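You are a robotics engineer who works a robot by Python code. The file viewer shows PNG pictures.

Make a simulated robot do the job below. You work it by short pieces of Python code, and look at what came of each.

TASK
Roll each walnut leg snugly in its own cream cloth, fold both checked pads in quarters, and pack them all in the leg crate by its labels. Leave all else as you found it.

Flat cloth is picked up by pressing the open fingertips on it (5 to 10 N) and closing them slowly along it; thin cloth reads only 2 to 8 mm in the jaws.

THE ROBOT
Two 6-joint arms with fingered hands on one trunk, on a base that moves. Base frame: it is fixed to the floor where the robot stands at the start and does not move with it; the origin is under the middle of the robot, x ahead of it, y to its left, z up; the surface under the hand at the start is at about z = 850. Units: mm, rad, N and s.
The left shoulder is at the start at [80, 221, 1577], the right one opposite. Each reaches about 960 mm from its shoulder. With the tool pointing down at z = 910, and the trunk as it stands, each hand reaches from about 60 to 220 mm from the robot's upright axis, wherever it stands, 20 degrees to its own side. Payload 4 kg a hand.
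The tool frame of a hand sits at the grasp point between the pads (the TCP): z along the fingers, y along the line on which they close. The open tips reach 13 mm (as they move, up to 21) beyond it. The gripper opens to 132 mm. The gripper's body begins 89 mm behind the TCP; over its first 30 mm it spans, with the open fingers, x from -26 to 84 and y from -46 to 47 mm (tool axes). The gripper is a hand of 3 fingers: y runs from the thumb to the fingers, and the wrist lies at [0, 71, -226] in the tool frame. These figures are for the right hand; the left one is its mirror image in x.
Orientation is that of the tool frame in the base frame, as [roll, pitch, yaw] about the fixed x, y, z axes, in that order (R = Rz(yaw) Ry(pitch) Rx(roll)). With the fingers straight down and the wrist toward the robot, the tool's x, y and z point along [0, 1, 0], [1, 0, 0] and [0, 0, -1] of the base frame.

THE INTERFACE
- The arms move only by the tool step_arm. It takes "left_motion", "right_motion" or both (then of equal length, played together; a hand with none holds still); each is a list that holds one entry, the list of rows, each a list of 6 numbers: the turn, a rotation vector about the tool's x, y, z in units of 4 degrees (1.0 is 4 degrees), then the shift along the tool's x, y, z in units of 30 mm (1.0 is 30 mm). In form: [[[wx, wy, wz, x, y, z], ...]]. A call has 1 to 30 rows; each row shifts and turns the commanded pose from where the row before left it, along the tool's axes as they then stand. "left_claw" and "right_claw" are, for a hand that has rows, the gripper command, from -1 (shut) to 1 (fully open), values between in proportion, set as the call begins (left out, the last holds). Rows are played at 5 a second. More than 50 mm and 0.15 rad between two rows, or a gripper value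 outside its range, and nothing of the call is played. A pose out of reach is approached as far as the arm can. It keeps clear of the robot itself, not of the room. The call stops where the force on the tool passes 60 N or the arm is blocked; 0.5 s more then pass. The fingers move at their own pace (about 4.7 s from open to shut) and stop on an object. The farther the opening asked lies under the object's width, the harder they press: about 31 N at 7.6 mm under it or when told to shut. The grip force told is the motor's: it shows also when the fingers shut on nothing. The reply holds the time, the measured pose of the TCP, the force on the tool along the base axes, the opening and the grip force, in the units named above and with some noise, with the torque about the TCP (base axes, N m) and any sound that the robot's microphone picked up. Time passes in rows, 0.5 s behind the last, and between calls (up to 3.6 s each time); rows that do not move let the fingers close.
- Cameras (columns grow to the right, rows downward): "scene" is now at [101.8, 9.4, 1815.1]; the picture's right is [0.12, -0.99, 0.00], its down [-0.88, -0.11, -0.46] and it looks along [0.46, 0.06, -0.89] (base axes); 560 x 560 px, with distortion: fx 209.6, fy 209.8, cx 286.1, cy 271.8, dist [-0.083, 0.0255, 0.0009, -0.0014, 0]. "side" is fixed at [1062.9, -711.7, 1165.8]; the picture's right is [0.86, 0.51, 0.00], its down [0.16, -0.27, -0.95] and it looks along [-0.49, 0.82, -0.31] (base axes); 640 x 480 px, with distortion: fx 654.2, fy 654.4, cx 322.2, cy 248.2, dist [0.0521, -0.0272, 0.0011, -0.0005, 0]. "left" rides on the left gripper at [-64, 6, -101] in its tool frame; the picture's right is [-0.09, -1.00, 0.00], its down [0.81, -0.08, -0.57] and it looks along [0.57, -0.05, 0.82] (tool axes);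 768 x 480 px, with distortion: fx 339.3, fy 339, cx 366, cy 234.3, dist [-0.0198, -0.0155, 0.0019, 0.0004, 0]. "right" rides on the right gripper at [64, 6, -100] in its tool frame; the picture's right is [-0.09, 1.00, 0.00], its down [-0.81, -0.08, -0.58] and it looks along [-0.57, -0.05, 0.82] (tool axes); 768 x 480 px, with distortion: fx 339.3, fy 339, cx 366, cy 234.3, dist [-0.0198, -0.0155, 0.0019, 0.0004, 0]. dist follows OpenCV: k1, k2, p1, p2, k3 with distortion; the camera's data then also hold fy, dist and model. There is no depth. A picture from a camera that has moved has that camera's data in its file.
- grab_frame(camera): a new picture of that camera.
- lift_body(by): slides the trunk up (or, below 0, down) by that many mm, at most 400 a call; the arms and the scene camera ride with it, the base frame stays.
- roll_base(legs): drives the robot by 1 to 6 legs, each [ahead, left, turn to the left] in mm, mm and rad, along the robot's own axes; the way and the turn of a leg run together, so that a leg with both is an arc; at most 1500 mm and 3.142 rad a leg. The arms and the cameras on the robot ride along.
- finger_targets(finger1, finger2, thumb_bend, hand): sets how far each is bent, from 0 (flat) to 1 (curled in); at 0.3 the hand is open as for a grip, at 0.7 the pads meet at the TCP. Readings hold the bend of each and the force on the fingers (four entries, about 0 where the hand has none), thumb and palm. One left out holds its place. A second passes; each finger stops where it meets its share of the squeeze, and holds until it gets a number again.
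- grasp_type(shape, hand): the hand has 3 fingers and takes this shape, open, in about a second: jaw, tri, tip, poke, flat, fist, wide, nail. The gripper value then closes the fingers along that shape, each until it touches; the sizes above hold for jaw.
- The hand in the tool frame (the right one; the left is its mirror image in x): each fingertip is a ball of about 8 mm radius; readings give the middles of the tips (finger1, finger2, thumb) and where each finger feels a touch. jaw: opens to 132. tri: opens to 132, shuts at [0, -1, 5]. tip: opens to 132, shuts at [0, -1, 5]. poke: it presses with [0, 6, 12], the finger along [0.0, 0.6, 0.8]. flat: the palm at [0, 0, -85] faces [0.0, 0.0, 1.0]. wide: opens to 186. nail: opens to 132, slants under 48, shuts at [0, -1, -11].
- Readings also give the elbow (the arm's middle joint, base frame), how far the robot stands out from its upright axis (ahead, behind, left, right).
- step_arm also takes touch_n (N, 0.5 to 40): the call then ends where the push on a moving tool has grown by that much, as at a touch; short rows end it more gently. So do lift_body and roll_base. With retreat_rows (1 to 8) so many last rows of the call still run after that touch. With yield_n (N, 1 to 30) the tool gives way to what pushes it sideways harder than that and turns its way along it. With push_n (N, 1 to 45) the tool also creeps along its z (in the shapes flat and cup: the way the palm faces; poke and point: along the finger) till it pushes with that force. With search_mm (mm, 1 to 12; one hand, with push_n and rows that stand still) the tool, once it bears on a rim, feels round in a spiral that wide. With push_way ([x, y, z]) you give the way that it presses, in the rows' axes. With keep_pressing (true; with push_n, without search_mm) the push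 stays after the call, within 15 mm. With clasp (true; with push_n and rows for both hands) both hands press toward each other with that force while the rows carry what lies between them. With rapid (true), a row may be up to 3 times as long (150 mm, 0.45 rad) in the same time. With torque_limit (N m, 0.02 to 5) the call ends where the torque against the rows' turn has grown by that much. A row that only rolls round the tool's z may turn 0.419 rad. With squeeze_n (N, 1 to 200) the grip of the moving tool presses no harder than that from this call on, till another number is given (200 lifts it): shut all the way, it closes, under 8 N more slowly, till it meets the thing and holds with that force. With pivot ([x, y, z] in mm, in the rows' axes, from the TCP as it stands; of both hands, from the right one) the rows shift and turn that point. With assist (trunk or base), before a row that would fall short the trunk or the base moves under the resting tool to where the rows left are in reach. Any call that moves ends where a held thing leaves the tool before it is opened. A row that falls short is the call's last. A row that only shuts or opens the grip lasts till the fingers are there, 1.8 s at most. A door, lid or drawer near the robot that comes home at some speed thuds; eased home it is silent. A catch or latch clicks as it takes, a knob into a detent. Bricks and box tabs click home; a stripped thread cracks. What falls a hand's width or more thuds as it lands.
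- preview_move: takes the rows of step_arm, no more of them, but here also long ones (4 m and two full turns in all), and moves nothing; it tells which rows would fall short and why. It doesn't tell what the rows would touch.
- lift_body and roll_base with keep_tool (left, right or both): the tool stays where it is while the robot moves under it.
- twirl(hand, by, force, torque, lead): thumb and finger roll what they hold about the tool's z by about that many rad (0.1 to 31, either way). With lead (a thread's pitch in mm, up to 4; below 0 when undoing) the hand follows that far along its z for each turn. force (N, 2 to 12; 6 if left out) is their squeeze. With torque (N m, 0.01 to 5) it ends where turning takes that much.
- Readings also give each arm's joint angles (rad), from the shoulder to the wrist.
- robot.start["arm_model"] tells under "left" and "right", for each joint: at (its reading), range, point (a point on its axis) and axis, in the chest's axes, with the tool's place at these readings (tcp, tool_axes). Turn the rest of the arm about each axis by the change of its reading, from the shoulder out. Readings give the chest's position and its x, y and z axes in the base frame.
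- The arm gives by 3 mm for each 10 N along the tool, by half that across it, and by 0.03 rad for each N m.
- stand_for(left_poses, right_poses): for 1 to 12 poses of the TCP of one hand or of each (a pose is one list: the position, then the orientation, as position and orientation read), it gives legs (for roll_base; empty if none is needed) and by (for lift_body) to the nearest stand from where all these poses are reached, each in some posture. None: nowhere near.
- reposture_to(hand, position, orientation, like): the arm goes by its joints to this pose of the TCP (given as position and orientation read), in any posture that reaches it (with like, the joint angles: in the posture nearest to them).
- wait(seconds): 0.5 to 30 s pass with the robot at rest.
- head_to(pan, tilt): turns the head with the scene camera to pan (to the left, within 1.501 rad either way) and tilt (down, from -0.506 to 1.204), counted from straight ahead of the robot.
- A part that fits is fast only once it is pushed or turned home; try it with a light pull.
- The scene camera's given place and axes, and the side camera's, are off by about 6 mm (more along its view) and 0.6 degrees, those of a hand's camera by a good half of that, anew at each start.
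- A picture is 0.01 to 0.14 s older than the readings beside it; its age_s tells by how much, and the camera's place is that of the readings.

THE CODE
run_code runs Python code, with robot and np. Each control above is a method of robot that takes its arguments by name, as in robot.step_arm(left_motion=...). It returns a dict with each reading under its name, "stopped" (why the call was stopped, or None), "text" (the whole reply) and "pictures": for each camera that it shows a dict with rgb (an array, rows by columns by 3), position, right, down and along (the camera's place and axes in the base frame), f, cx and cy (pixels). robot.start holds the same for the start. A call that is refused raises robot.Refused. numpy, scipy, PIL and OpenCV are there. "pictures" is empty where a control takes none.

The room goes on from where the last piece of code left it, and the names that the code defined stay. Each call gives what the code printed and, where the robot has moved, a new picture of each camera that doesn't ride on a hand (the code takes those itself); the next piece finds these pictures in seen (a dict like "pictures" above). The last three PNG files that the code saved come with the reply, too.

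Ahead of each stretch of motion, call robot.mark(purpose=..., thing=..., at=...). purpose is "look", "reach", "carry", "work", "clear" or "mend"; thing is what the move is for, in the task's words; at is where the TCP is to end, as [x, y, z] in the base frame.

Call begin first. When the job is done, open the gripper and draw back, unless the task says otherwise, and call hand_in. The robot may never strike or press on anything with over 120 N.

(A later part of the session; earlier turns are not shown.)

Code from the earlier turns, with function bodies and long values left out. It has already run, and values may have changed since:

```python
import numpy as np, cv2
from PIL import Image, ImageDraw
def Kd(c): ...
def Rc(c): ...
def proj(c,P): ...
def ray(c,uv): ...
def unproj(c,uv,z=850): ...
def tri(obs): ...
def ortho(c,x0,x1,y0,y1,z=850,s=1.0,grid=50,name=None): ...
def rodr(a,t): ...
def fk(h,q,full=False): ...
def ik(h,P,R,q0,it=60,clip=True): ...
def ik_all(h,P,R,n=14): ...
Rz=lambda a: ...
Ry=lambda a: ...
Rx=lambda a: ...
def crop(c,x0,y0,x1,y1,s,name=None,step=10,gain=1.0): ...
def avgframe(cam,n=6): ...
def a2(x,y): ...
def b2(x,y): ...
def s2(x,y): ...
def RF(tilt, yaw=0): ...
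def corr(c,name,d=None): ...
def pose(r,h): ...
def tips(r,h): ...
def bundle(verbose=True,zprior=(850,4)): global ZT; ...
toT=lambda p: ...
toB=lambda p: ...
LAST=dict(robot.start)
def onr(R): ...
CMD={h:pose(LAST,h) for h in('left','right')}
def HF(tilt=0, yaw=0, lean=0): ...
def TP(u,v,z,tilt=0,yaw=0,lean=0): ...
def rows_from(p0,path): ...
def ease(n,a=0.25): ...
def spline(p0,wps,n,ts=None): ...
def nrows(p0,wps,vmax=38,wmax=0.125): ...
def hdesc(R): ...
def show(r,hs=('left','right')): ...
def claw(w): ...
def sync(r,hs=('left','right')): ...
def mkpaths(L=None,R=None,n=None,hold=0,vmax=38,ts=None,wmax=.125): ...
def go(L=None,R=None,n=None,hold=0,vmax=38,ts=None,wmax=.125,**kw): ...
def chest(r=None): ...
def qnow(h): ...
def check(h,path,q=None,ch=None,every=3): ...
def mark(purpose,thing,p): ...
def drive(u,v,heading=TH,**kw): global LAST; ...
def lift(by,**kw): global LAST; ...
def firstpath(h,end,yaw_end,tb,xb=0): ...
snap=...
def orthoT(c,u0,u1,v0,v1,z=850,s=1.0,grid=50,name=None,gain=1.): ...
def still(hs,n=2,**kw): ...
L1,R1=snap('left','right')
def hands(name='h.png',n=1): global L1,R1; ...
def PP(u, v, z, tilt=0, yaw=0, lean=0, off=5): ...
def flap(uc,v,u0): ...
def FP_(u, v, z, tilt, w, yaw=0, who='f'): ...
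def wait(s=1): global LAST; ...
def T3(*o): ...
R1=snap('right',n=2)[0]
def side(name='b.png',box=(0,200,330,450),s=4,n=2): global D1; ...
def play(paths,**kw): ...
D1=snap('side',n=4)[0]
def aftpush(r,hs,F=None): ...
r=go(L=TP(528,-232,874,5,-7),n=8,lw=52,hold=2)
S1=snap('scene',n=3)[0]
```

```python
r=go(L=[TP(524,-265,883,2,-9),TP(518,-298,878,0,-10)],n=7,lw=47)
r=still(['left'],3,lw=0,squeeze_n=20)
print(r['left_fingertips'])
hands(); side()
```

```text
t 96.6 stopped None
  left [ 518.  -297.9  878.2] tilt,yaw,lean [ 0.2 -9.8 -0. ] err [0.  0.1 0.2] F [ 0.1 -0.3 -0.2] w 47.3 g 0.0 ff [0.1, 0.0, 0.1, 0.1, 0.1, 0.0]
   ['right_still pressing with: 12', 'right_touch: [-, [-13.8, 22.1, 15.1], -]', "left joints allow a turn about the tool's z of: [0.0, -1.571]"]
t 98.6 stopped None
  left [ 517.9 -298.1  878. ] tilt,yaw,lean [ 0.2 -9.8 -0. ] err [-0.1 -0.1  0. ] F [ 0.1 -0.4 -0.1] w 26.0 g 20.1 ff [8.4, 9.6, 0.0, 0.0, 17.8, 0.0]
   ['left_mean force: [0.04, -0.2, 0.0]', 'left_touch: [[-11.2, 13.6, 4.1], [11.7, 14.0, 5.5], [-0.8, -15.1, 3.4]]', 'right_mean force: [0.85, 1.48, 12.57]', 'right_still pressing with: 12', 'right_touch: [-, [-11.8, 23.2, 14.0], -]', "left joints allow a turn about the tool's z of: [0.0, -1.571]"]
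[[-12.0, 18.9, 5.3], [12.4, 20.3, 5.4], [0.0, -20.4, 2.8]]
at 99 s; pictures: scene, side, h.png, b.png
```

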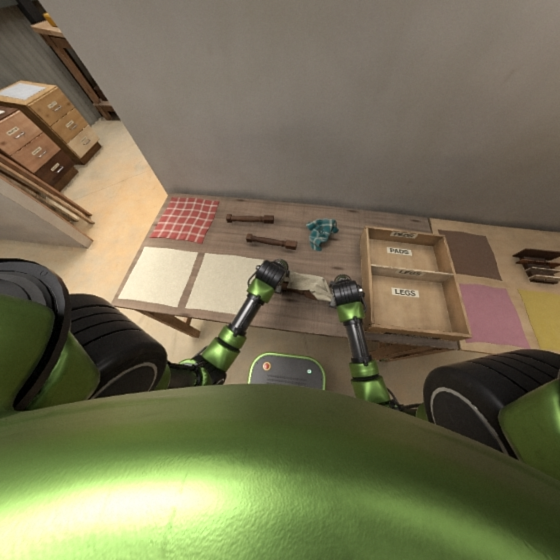

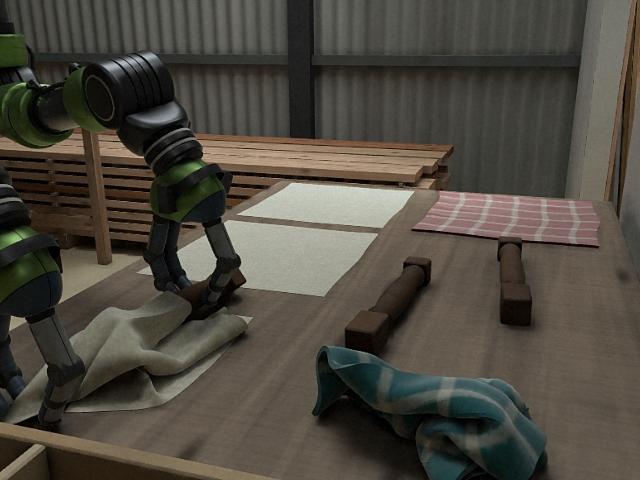

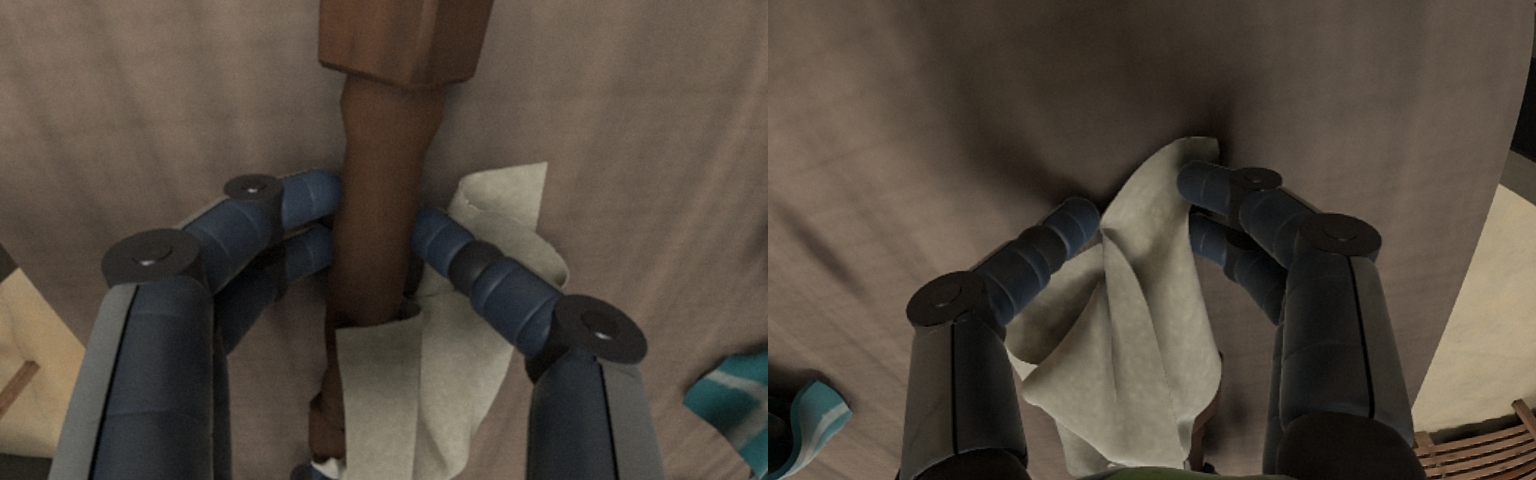

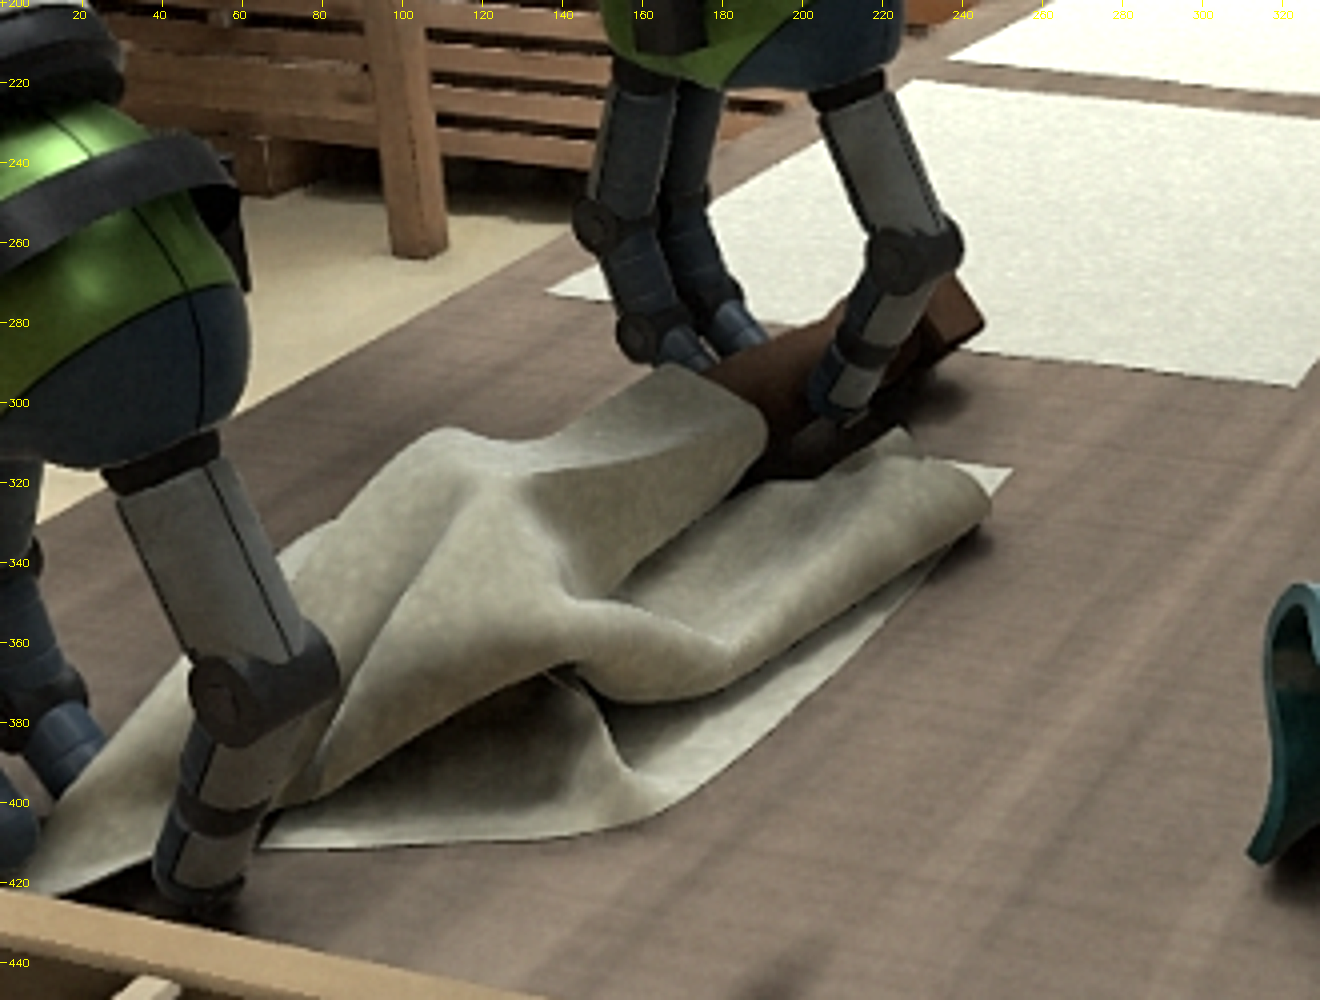

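```python
r=still(['right'],3,push_n=18,keep_pressing=True); aftpush(r,['right'],18)
r=go(L=TP(522,-275,879,0,-10),n=8,touch_n=10,hold=2); show(r,['right'])
hands(); side()
```

```text
t 99.4 stopped None
  right [ 488.8 -533.3  864.6] tilt,yaw,lean [  0.1 -10.   -0.2] err [1.3 0.9 3.1] F [-0.5  1.  17.1] w 30.9 g 0.0 ff [0.4, 4.9, 0.0, 0.1, 0.6, 0.0]
   ['left_mean force: [0.13, -0.43, -0.01]', 'left_touch: [[-11.3, 13.8, 4.4], [12.2, 14.3, 4.4], [0.0, -15.0, 3.0]]', 'right_mean force: [-0.19, 0.69, 15.36]', 'right_still pressing with: 18', 'right_touch: [[9.2, 21.8, 12.9], [-12.2, 23.2, 14.3], [-1.7, -26.3, 14.5]]', "right joints allow a turn about the tool's z of: [1.396, -0.175]"]
t 101.6 stopped None
  left [ 521.2 -277.4  880.2] tilt,yaw,lean [ 0.2 -9.7 -0.2] err [-0.8 -2.4  1.2] F [-1.4 -6.7 -0.5] w 26.0 g 20.3 ff [9.2, 9.2, 0.0, 0.1, 18.4, 0.0]
   ['left_mean force: [0.28, -6.34, -0.66]', 'left_touch: [[-11.4, 13.4, 4.3], [11.6, 14.3, 5.2], [1.1, -16.3, 3.0]]', 'right_mean force: [-1.32, 2.28, 17.13]', 'right_still pressing with: 18', 'right_touch: [-, [-11.7, 22.9, 14.3], [0.4, -26.2, 15.4]]', "left joints allow a turn about the tool's z of: [0.0, -1.571]"]
t 101.6 stopped None
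  right [ 488.8 -533.2  864.9] tilt,yaw,lean [  0.2 -10.1   0. ] err [0.  0.1 5.7] F [-1.1  2.8 18. ] w 29.1 g 0.2 ff [0.2, 6.0, 0.0, 0.1, 2.0, 0.0]
   ['left_mean force: [0.28, -6.34, -0.66]', 'left_touch: [[-11.4, 13.4, 4.3], [11.6, 14.3, 5.2], [1.1, -16.3, 3.0]]', 'right_mean force: [-1.32, 2.28, 17.13]', 'right_still pressing with: 18', 'right_touch: [-, [-11.7, 22.9, 14.3], [0.4, -26.2, 15.4]]', "left joints allow a turn about the tool's z of: [0.0, -1.571]"]
at 102 s; pictures: scene, side, h.png, b.png
```

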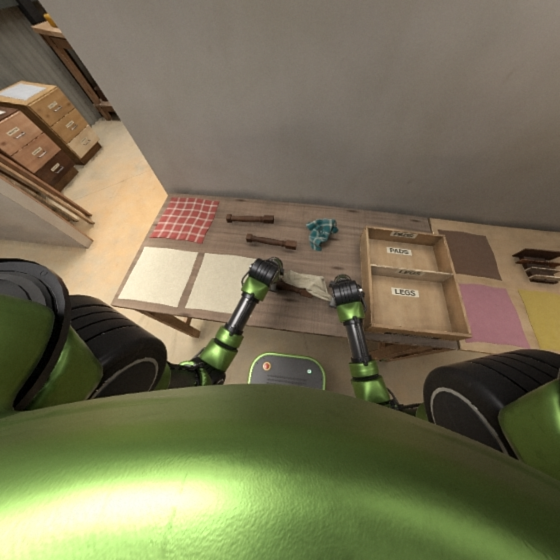

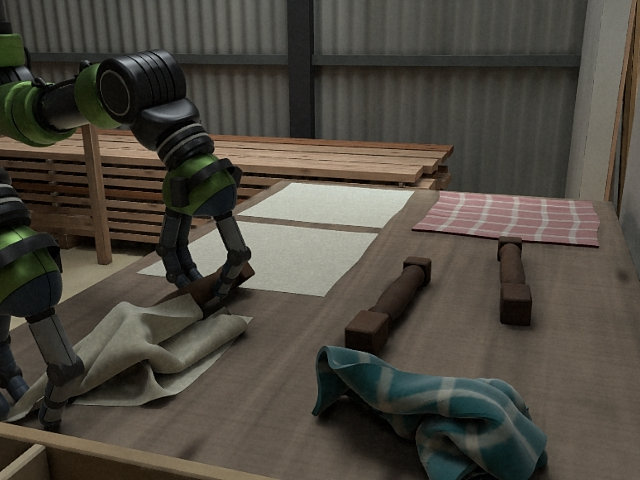

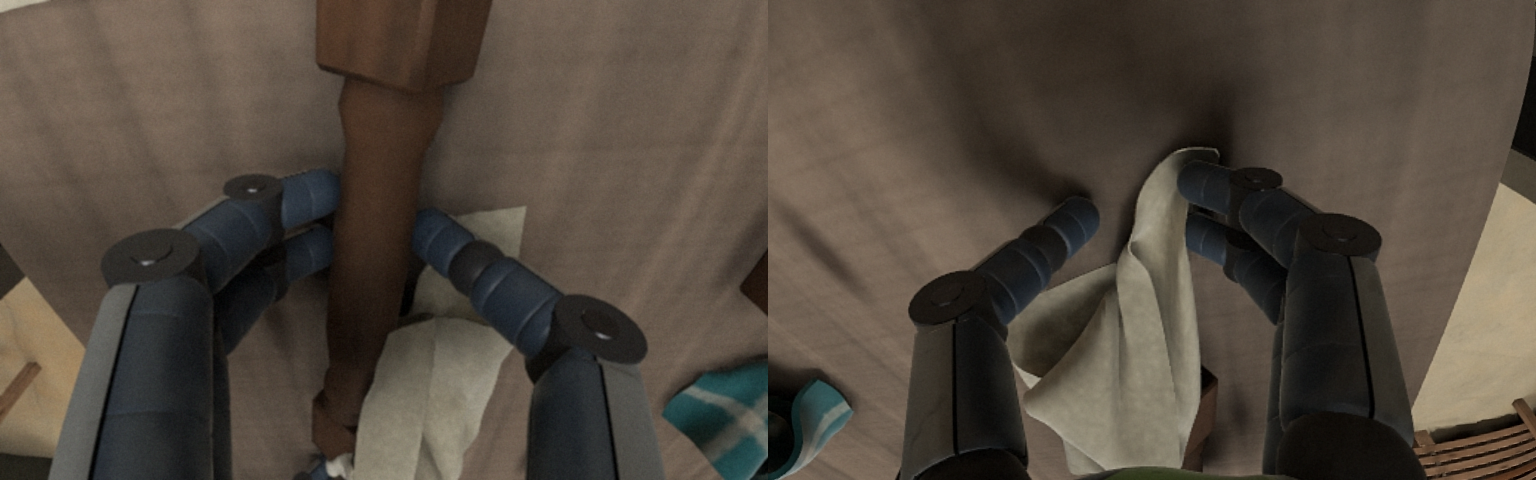

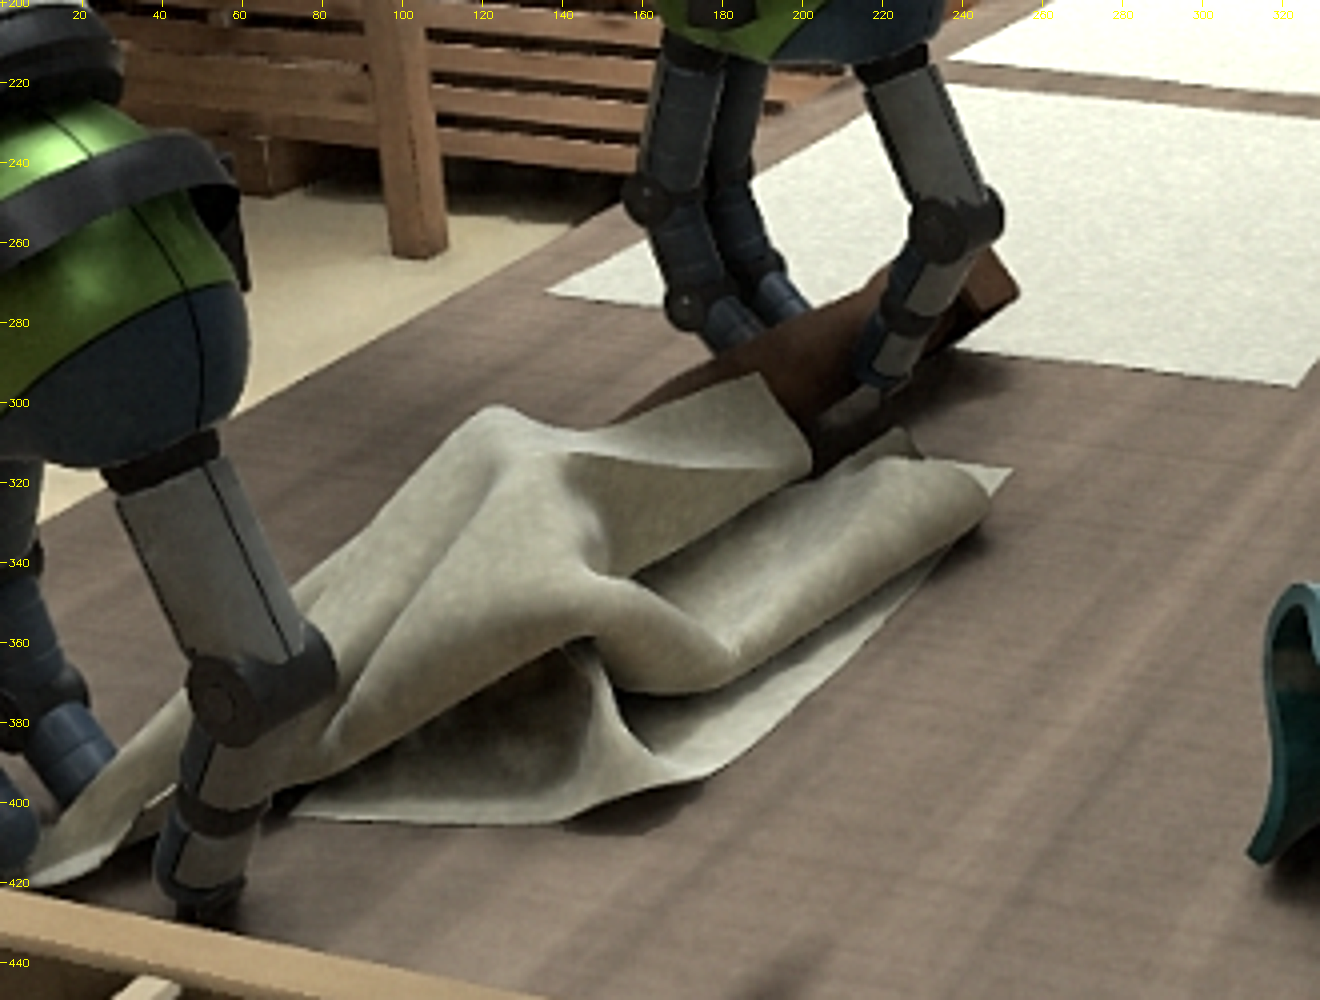

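```python
r=go(L=TP(519,-291,880,0,-10),n=4,quiet=True)
mark('mend','walnut leg',TP(520,-275,1000))
r=go(L=[TP(519,-291,890,0,-10),TP(520,-285,940,0,-7),TP(520,-275,1000,0,-4)],R=[TP(486,-545,890,0,-10),TP(480,-565,930,0,-10,0),TP(480,-565,965,0,-10,0)],n=14,hold=2,rw=45)
print(r['left_fingertips'])
hands(); side(box=(0,150,330,450),s=3.5)
```

```text
t 107.1 stopped None
  left [ 519.6 -276.2 1000.2] tilt,yaw,lean [ 0.1 -3.9  0.1] err [-0.4 -1.2  0.2] F [-0.1  0.1 -2.3] w 25.7 g 20.5 ff [10.1, 7.5, 0.0, 0.0, 17.4, 0.1]
  right [ 477.7 -565.1  962.8] tilt,yaw,lean [  0.2 -10.   -0.2] err [-2.3 -0.1 -2.2] F [ 0.2 -0.2 -0.2] w 45.8 g 0.1 ff [0.0, 0.0, 0.1, 0.0, 0.1, 0.0]
   ['left_mean force: [-0.14, -0.06, -2.05]', 'left_touch: [[-11.9, 14.2, 4.0], [10.0, 11.5, 6.2], [0.4, -15.0, 4.0]]', 'right_mean force: [0.15, -0.35, 0.19]', "left joints allow a turn about the tool's z of: [0.0, -1.047]", "right joints allow a turn about the tool's z of: [1.222, 0.0]"]
[[-12.0, 18.9, 5.3], [11.6, 16.3, 4.8], [0.0, -20.4, 2.8]]
at 108 s; pictures: scene, side, h.png, b.png
```

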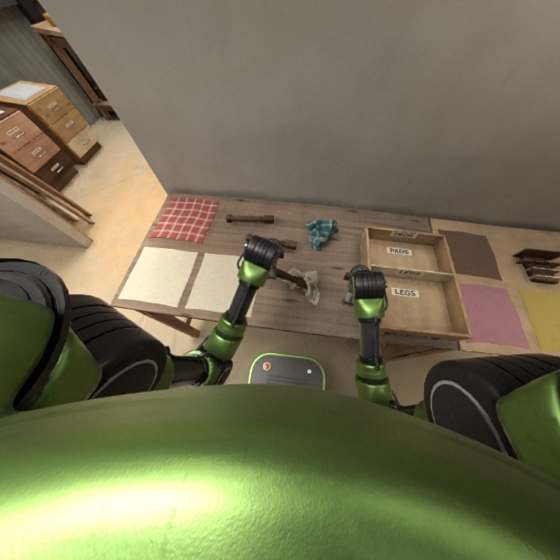

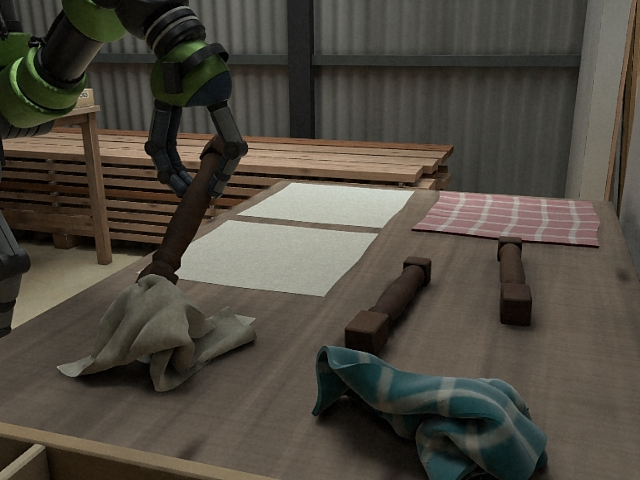

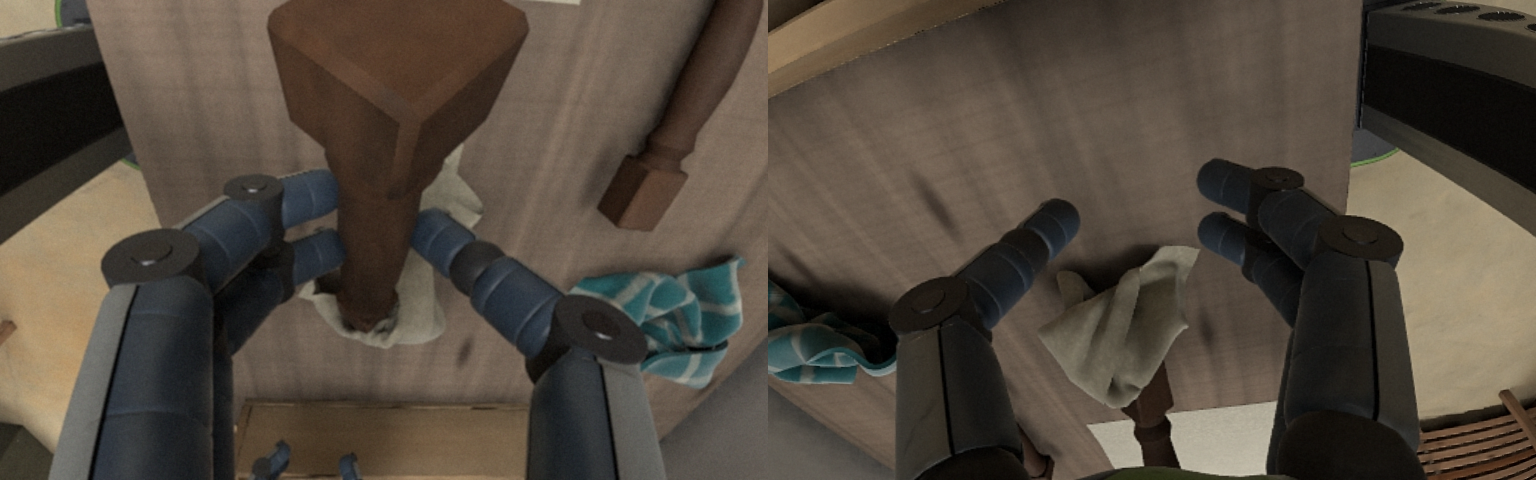

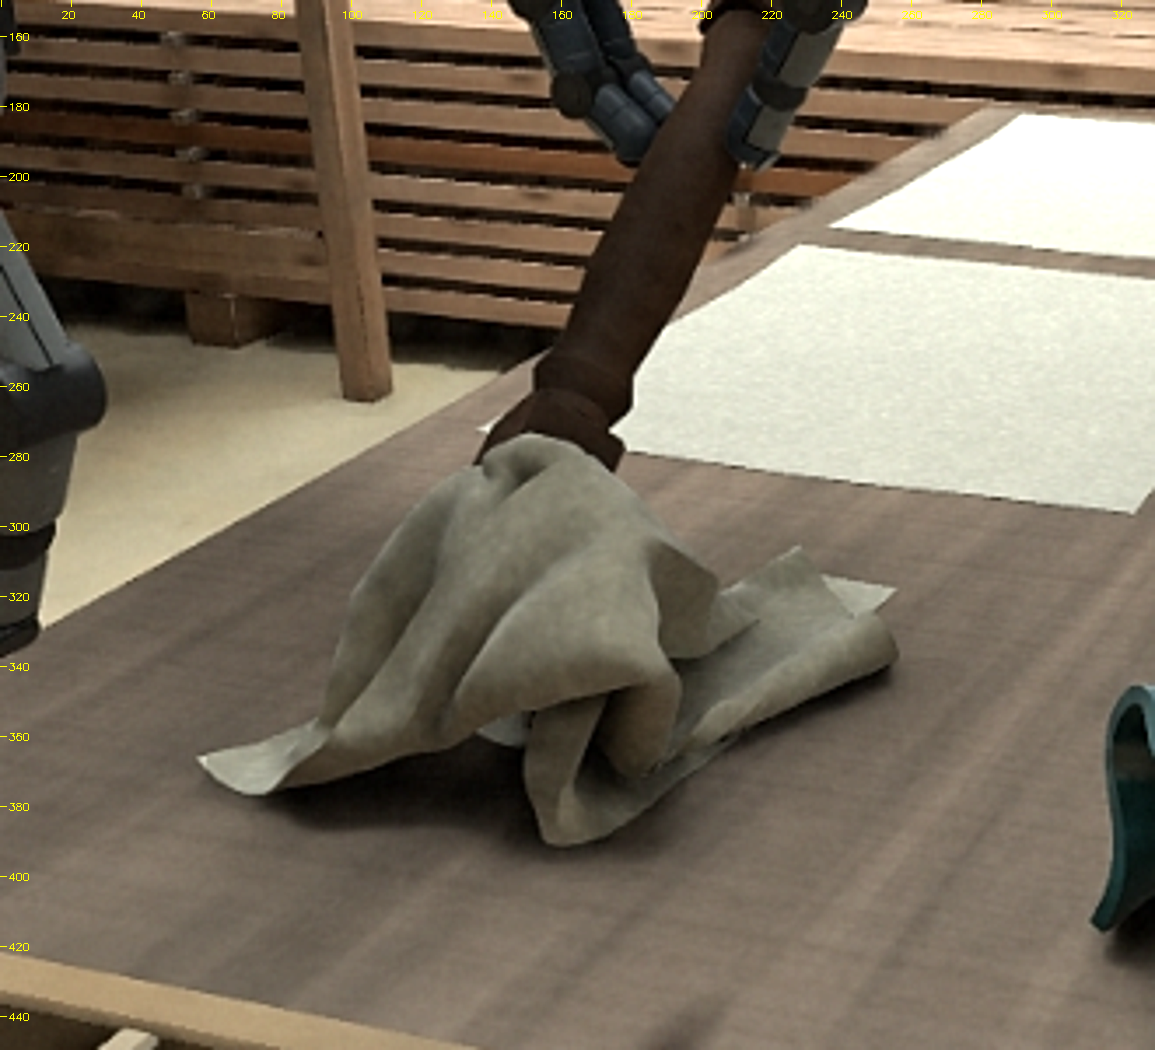

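```python
hands(n=4); D1=snap('side',n=5)[0]; S1=snap('scene',n=5)[0]
def gam(c,g=.55):
    c=dict(c); c['rgb']=(255*(c['rgb']/255.)**g).astype(np.uint8); return c
a=crop(gam(L1),280,240,480,380,4,step=20);b=crop(gam(R1),260,230,450,460,4,step=20)
H=max(a.shape[0],b.shape[0]); pad=lambda x:np.pad(x,((0,H-x.shape[0]),(0,0),(0,0)))
Image.fromarray(np.hstack([pad(a),pad(b)])).save('a.png')
crop(gam(S1),265,255,335,315,14,'c.png');
print(T3((R1,(1198-768,250)),(D1,(56,366))))
```

```text
(array([ 456.4, -461.2,  857.9]), array([0.6, 0.6]))
at 108 s; pictures: h.png, a.png, c.png
```

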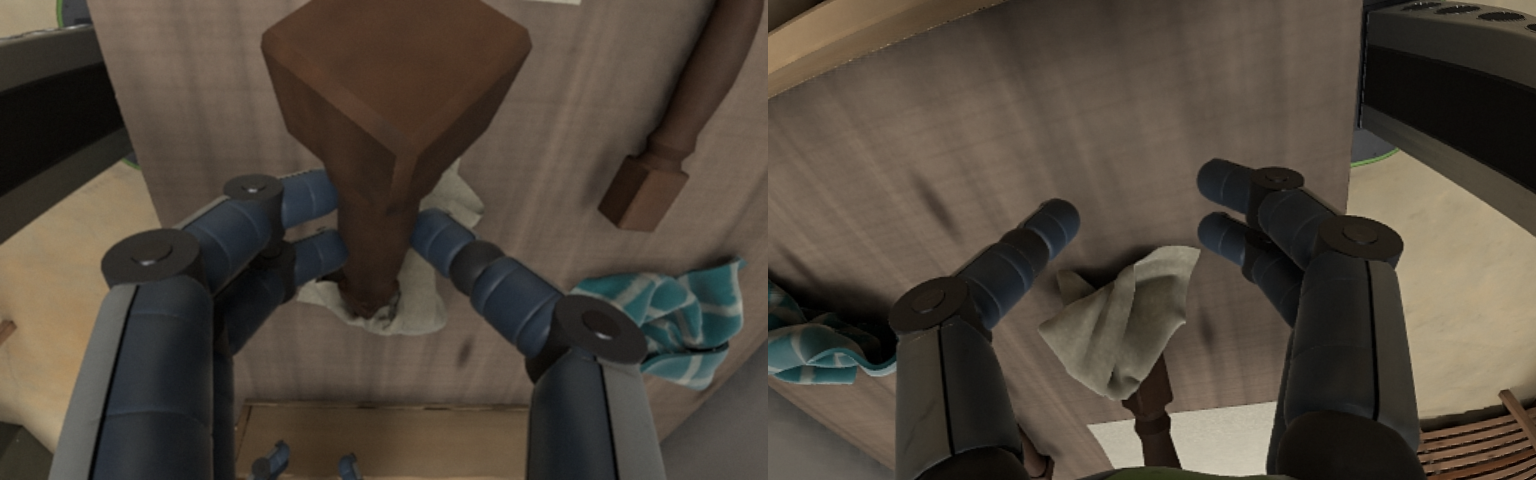

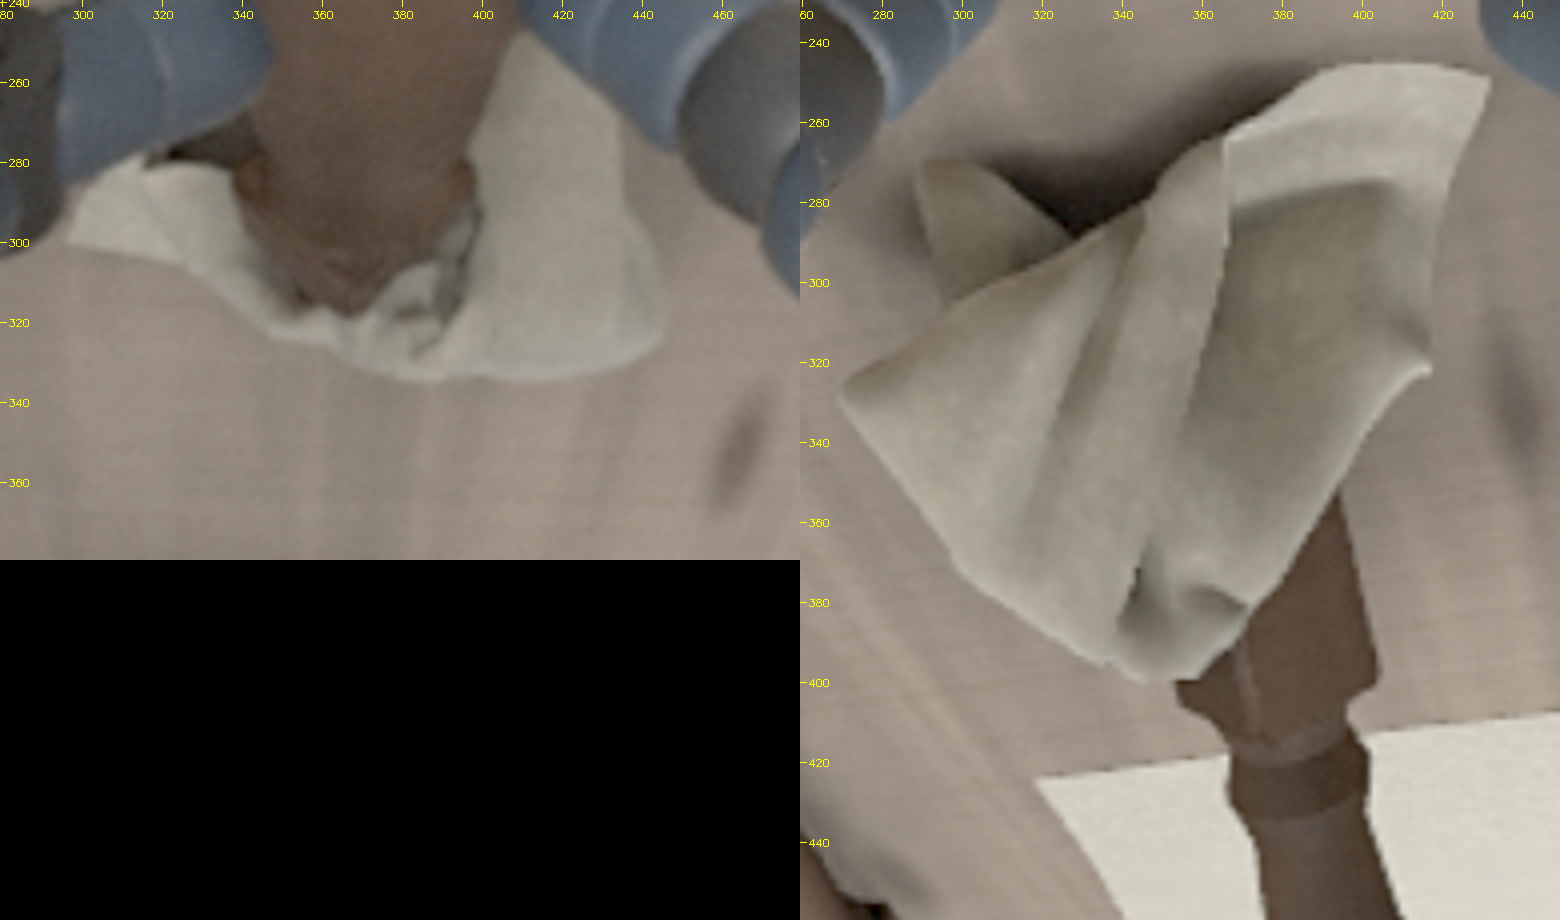

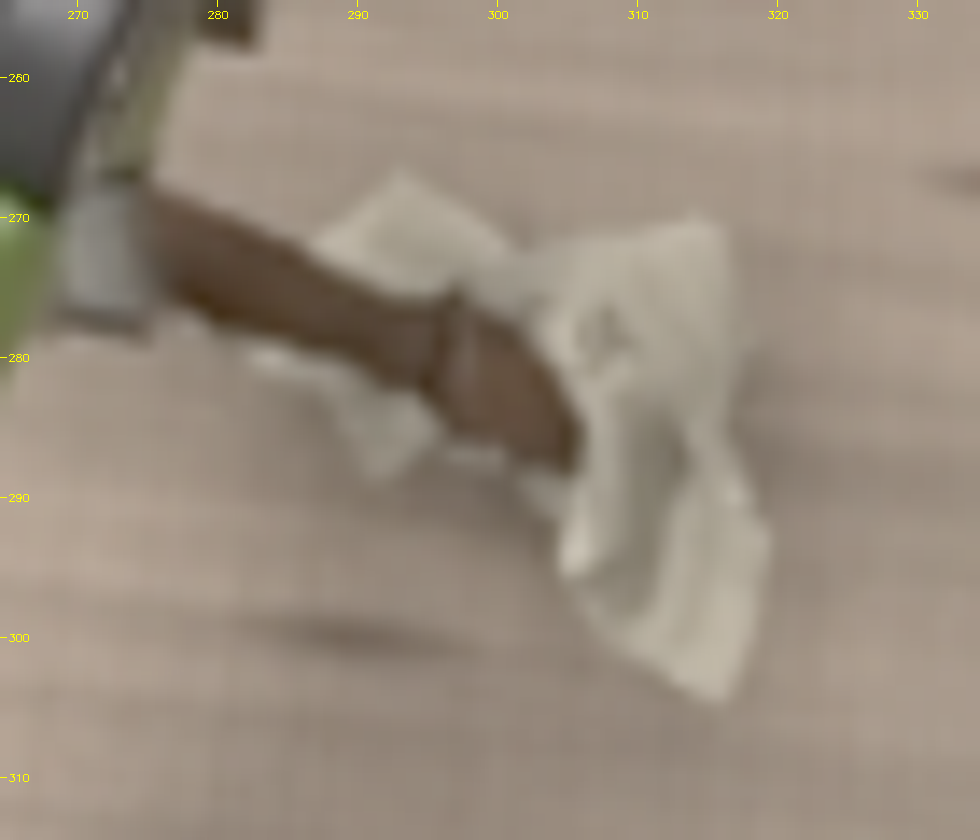

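```python
side(box=(0,150,330,450),s=3.5)
print('snag',T3((R1,(346,388)),(L1,(383,318))))
print('near-right',T3((R1,(432,249)),(D1,(56,366))))
print('block inner top corner',T3((R1,(373,415)),(L1,(365,305))), 'near',T3((R1,(404,399)),(L1,(338,283))))
print(toT(unproj(R1,[(400,245),(366,264),(345,280),(417,322),(290,272)],858)))
orthoT(R1,420,620,-520,-320,z=865,s=4,grid=20,name='a.png',gain=1.3);
```

```text
snag (array([ 537.5, -402.7,  927.8]), array([2.9, 2.9]))
near-right (array([ 454.8, -460.2,  856.6]), array([0.1, 0.1]))
block inner top corner (array([ 523.3, -378.2,  938.3]), array([2.5, 2.5])) near (array([ 502.1, -370.4,  925. ]), array([0.1, 0.1]))
[[ 478.48 -471.61  858.  ]
 [ 509.37 -459.86  858.  ]
 [ 531.27 -447.48  858.  ]
 [ 482.11 -379.34  858.  ]
 [ 572.95 -467.99  858.  ]]
at 108 s; pictures: b.png, a.png
```

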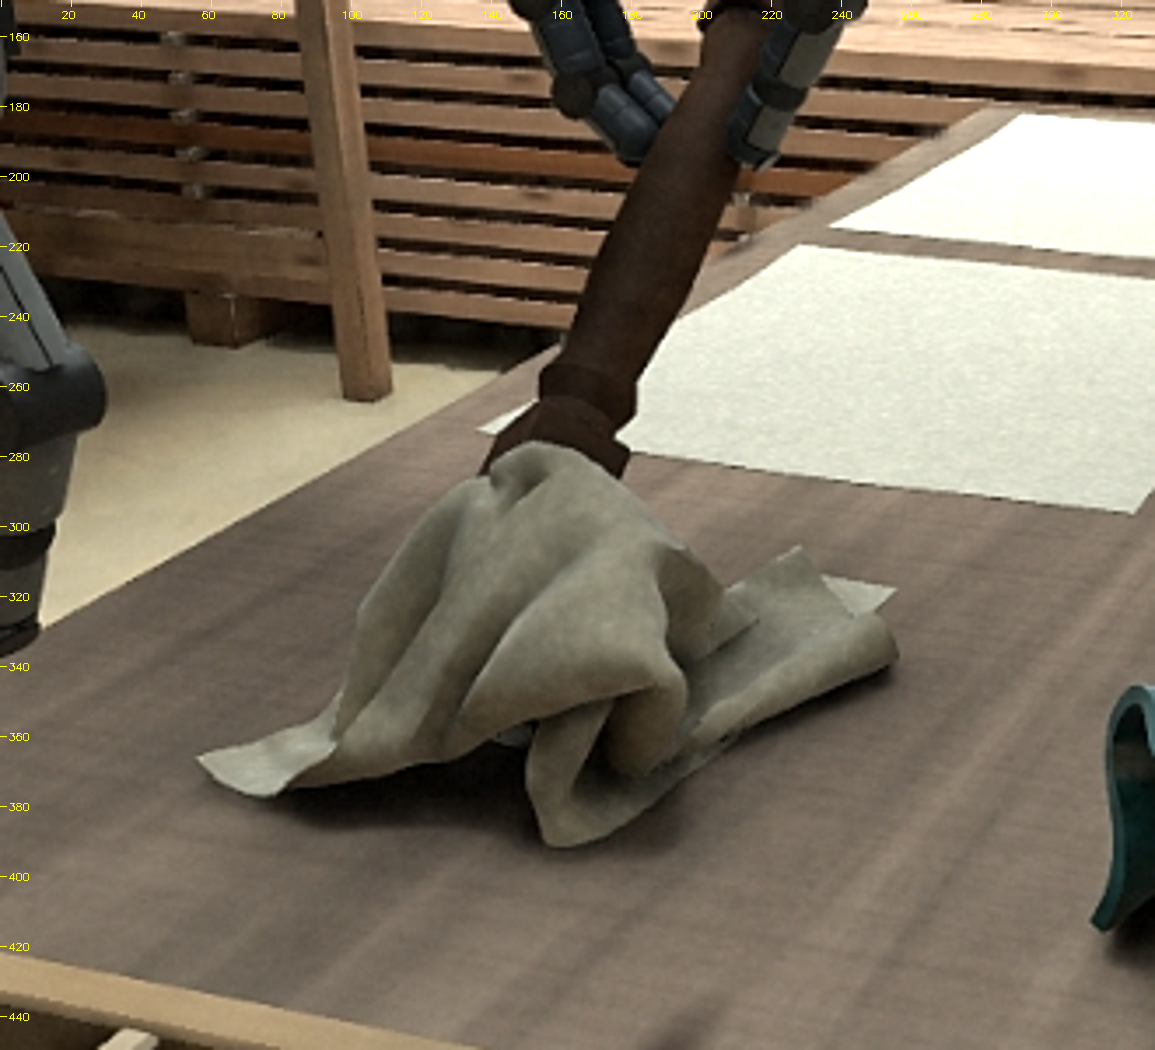

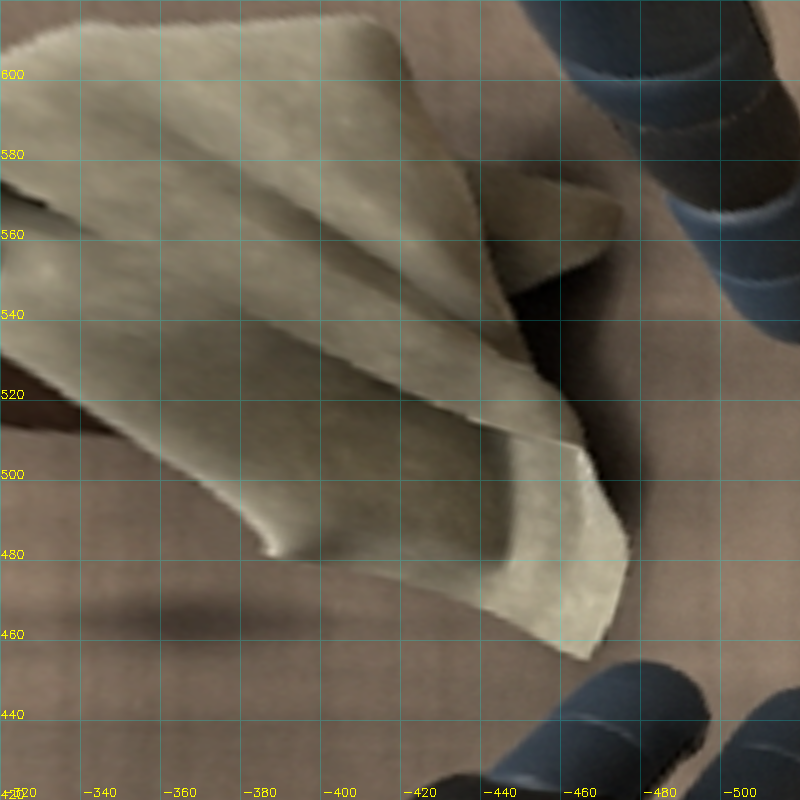

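```python
sync(LAST,['right'])
mark('mend','cream cloth',TP(492,-455,865))
r=go(R=[TP(486,-490,930,0,-5),TP(491,-460,895,0,-2),TP(492,-455,868,0,-2)],n=11,rw=0,squeeze_n=5)
R1=snap('right',n=2)[0]; crop(R1,150,60,600,460,2.4,'a.png',gain=1.3,step=20); side(box=(0,150,330,450),s=3.5)
show(LAST)
```

```text
t 110.8 stopped None
  right [ 492.9 -455.1  867.7] tilt,yaw,lean [-0.  -1.9 -0. ] err [ 0.9 -0.1 -0.3] F [ 0.3 -0.1  0.5] w 0.0 g 5.6 ff [0.1, 0.1, 0.0, 0.0, 0.0, 0.0]
   ['left_touch: [[-11.1, 14.0, 4.3], [7.3, 10.2, 7.9], [-0.1, -15.2, 4.2]]', "right joints allow a turn about the tool's z of: [1.396, -0.175]"]
t 110.8 stopped None
  left [ 519.7 -276.4 1000.1] tilt,yaw,lean [-0.  -3.8  0.2] err [-0.3 -1.4  0.1] F [-0.  -0.6 -2. ] w 24.7 g 19.4 ff [11.5, 5.1, 0.0, 0.0, 16.4, 0.0]
  right [ 492.9 -455.1  867.7] tilt,yaw,lean [-0.  -1.9 -0. ] err [ 0.9 -0.1 -0.3] F [ 0.3 -0.1  0.5] w 0.0 g 5.6 ff [0.1, 0.1, 0.0, 0.0, 0.0, 0.0]
   ['left_touch: [[-11.1, 14.0, 4.3], [7.3, 10.2, 7.9], [-0.1, -15.2, 4.2]]', "right joints allow a turn about the tool's z of: [1.396, -0.175]"]
at 111 s; pictures: scene, side, a.png, b.png
```

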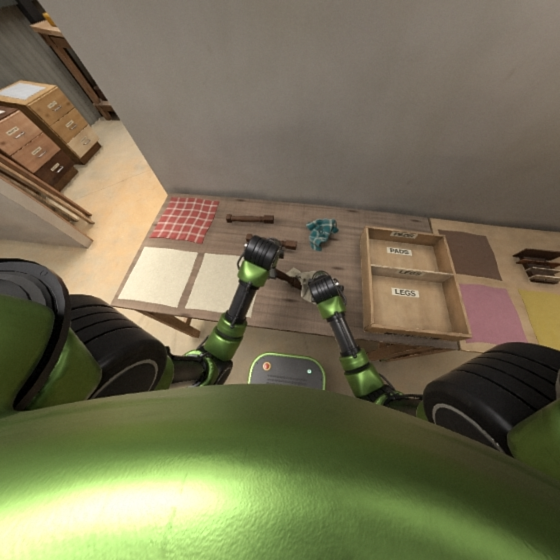

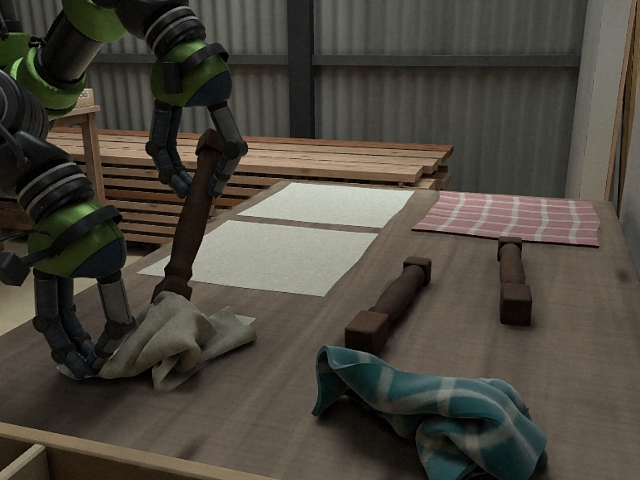

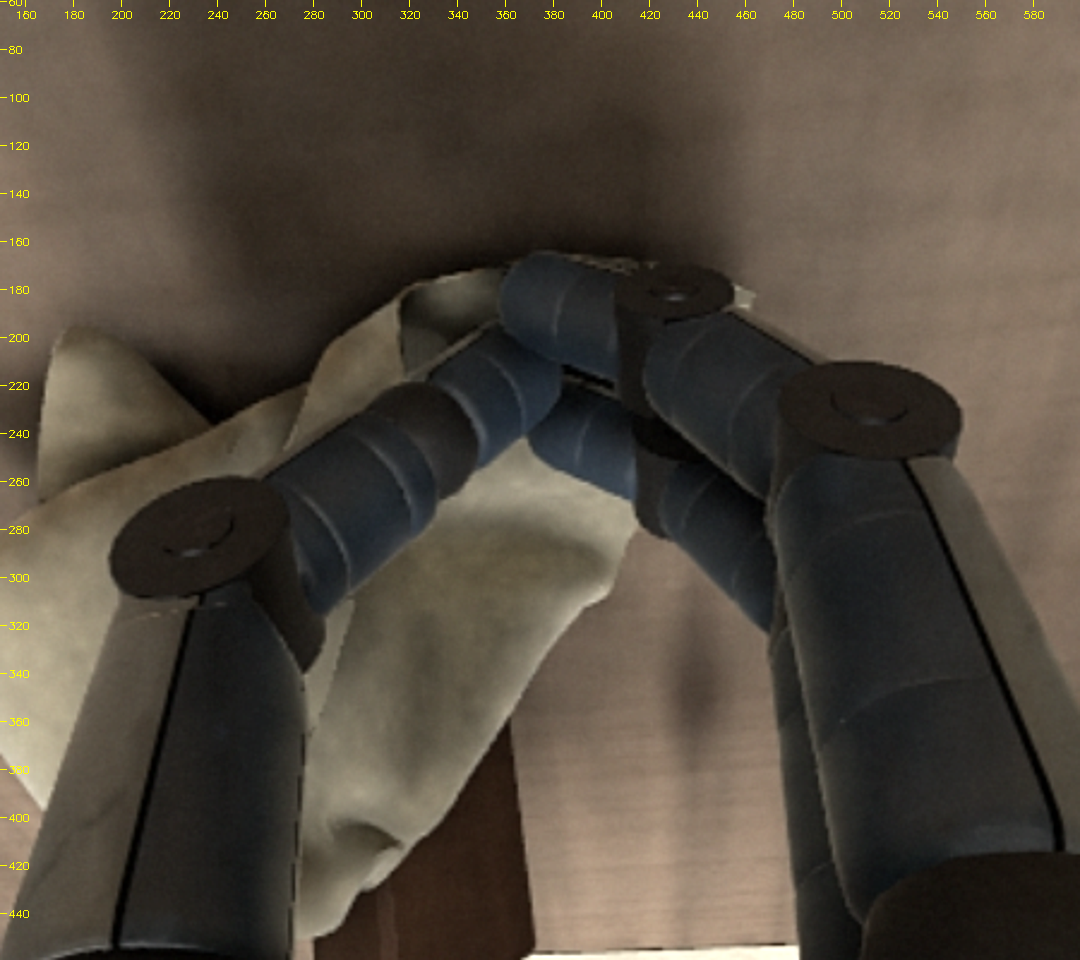

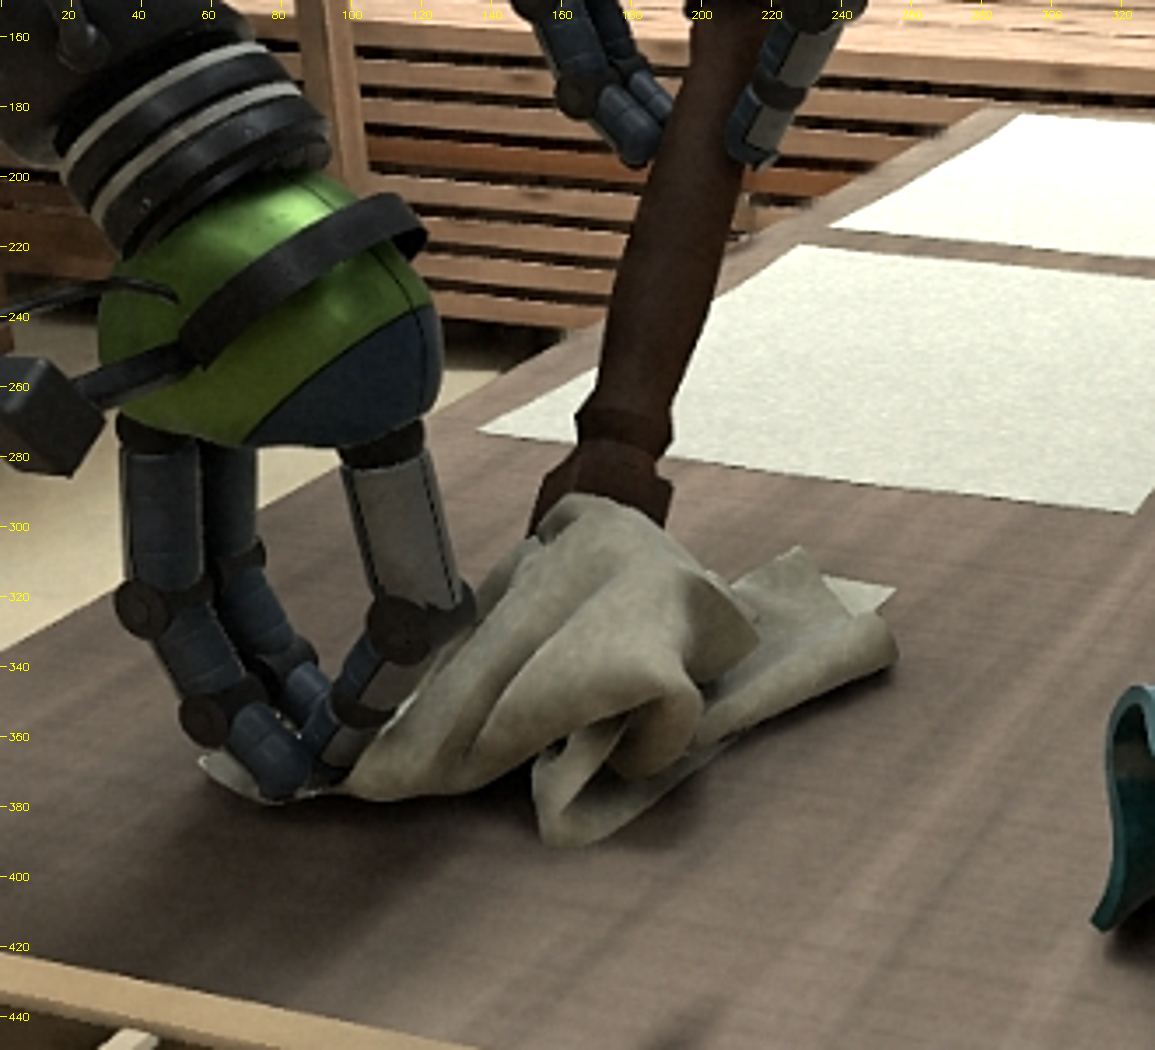

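```python
r=go(R=TP(493,-449,864,0,-2),n=2,quiet=True)
r=still(['right'],4,push_n=30,keep_pressing=True); aftpush(r,['right'],30)
mark('mend','walnut leg',TP(524,-238,1030))
r=go(L=TP(524,-238,1028,0,-3),n=9,touch_n=22,hold=1,squeeze_n=26); show(r,['right'])
hands(); side(box=(0,150,330,450),s=3.5)
```

```text
t 113.2 stopped None
  right [ 494.7 -449.   863.6] tilt,yaw,lean [ 0.6 -2.  -0. ] err [ 1.7 -0.  -0.4] F [-2.6 -4.5 28.9] w 0.0 g 5.3 ff [0.0, 0.1, 0.1, 0.1, 0.0, 0.0]
   ['left_mean force: [-0.18, -0.48, -1.32]', 'left_touch: [[-11.2, 13.6, 3.7], [8.6, 9.3, 6.7], [0.1, -14.9, 4.4]]', 'right_mean force: [-1.05, -3.44, 18.97]', 'right_still pressing with: 30', "right joints allow a turn about the tool's z of: [1.396, -0.349]"]
t 115.8 stopped None
  left [ 521.7 -241.7 1026.6] tilt,yaw,lean [-0.2 -3.  -0.2] err [-2.3 -3.7 -1.4] F [-1.7 -8.6 -8.1] w 23.9 g 26.4 ff [14.4, 10.6, 0.1, 0.0, 21.7, 0.0]
   ['left_touch: [[-10.6, 13.6, 4.1], [9.0, 12.2, 8.8], [-1.1, -14.1, 3.1]]', 'right_still pressing with: 30', "left joints allow a turn about the tool's z of: [0.0, -1.047]"]
t 115.8 stopped None
  right [ 496.3 -446.4  863.4] tilt,yaw,lean [ 0.7 -1.9  0.4] err [1.4 2.6 8.8] F [-2.3  2.3 29. ] w 0.0 g 5.3 ff [0.0, 0.0, 0.1, 0.0, 0.1, 0.0]
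   ['left_touch: [[-10.6, 13.6, 4.1], [9.0, 12.2, 8.8], [-1.1, -14.1, 3.1]]', 'right_still pressing with: 30', "left joints allow a turn about the tool's z of: [0.0, -1.047]"]
at 116 s; pictures: scene, side, h.png, b.png
```

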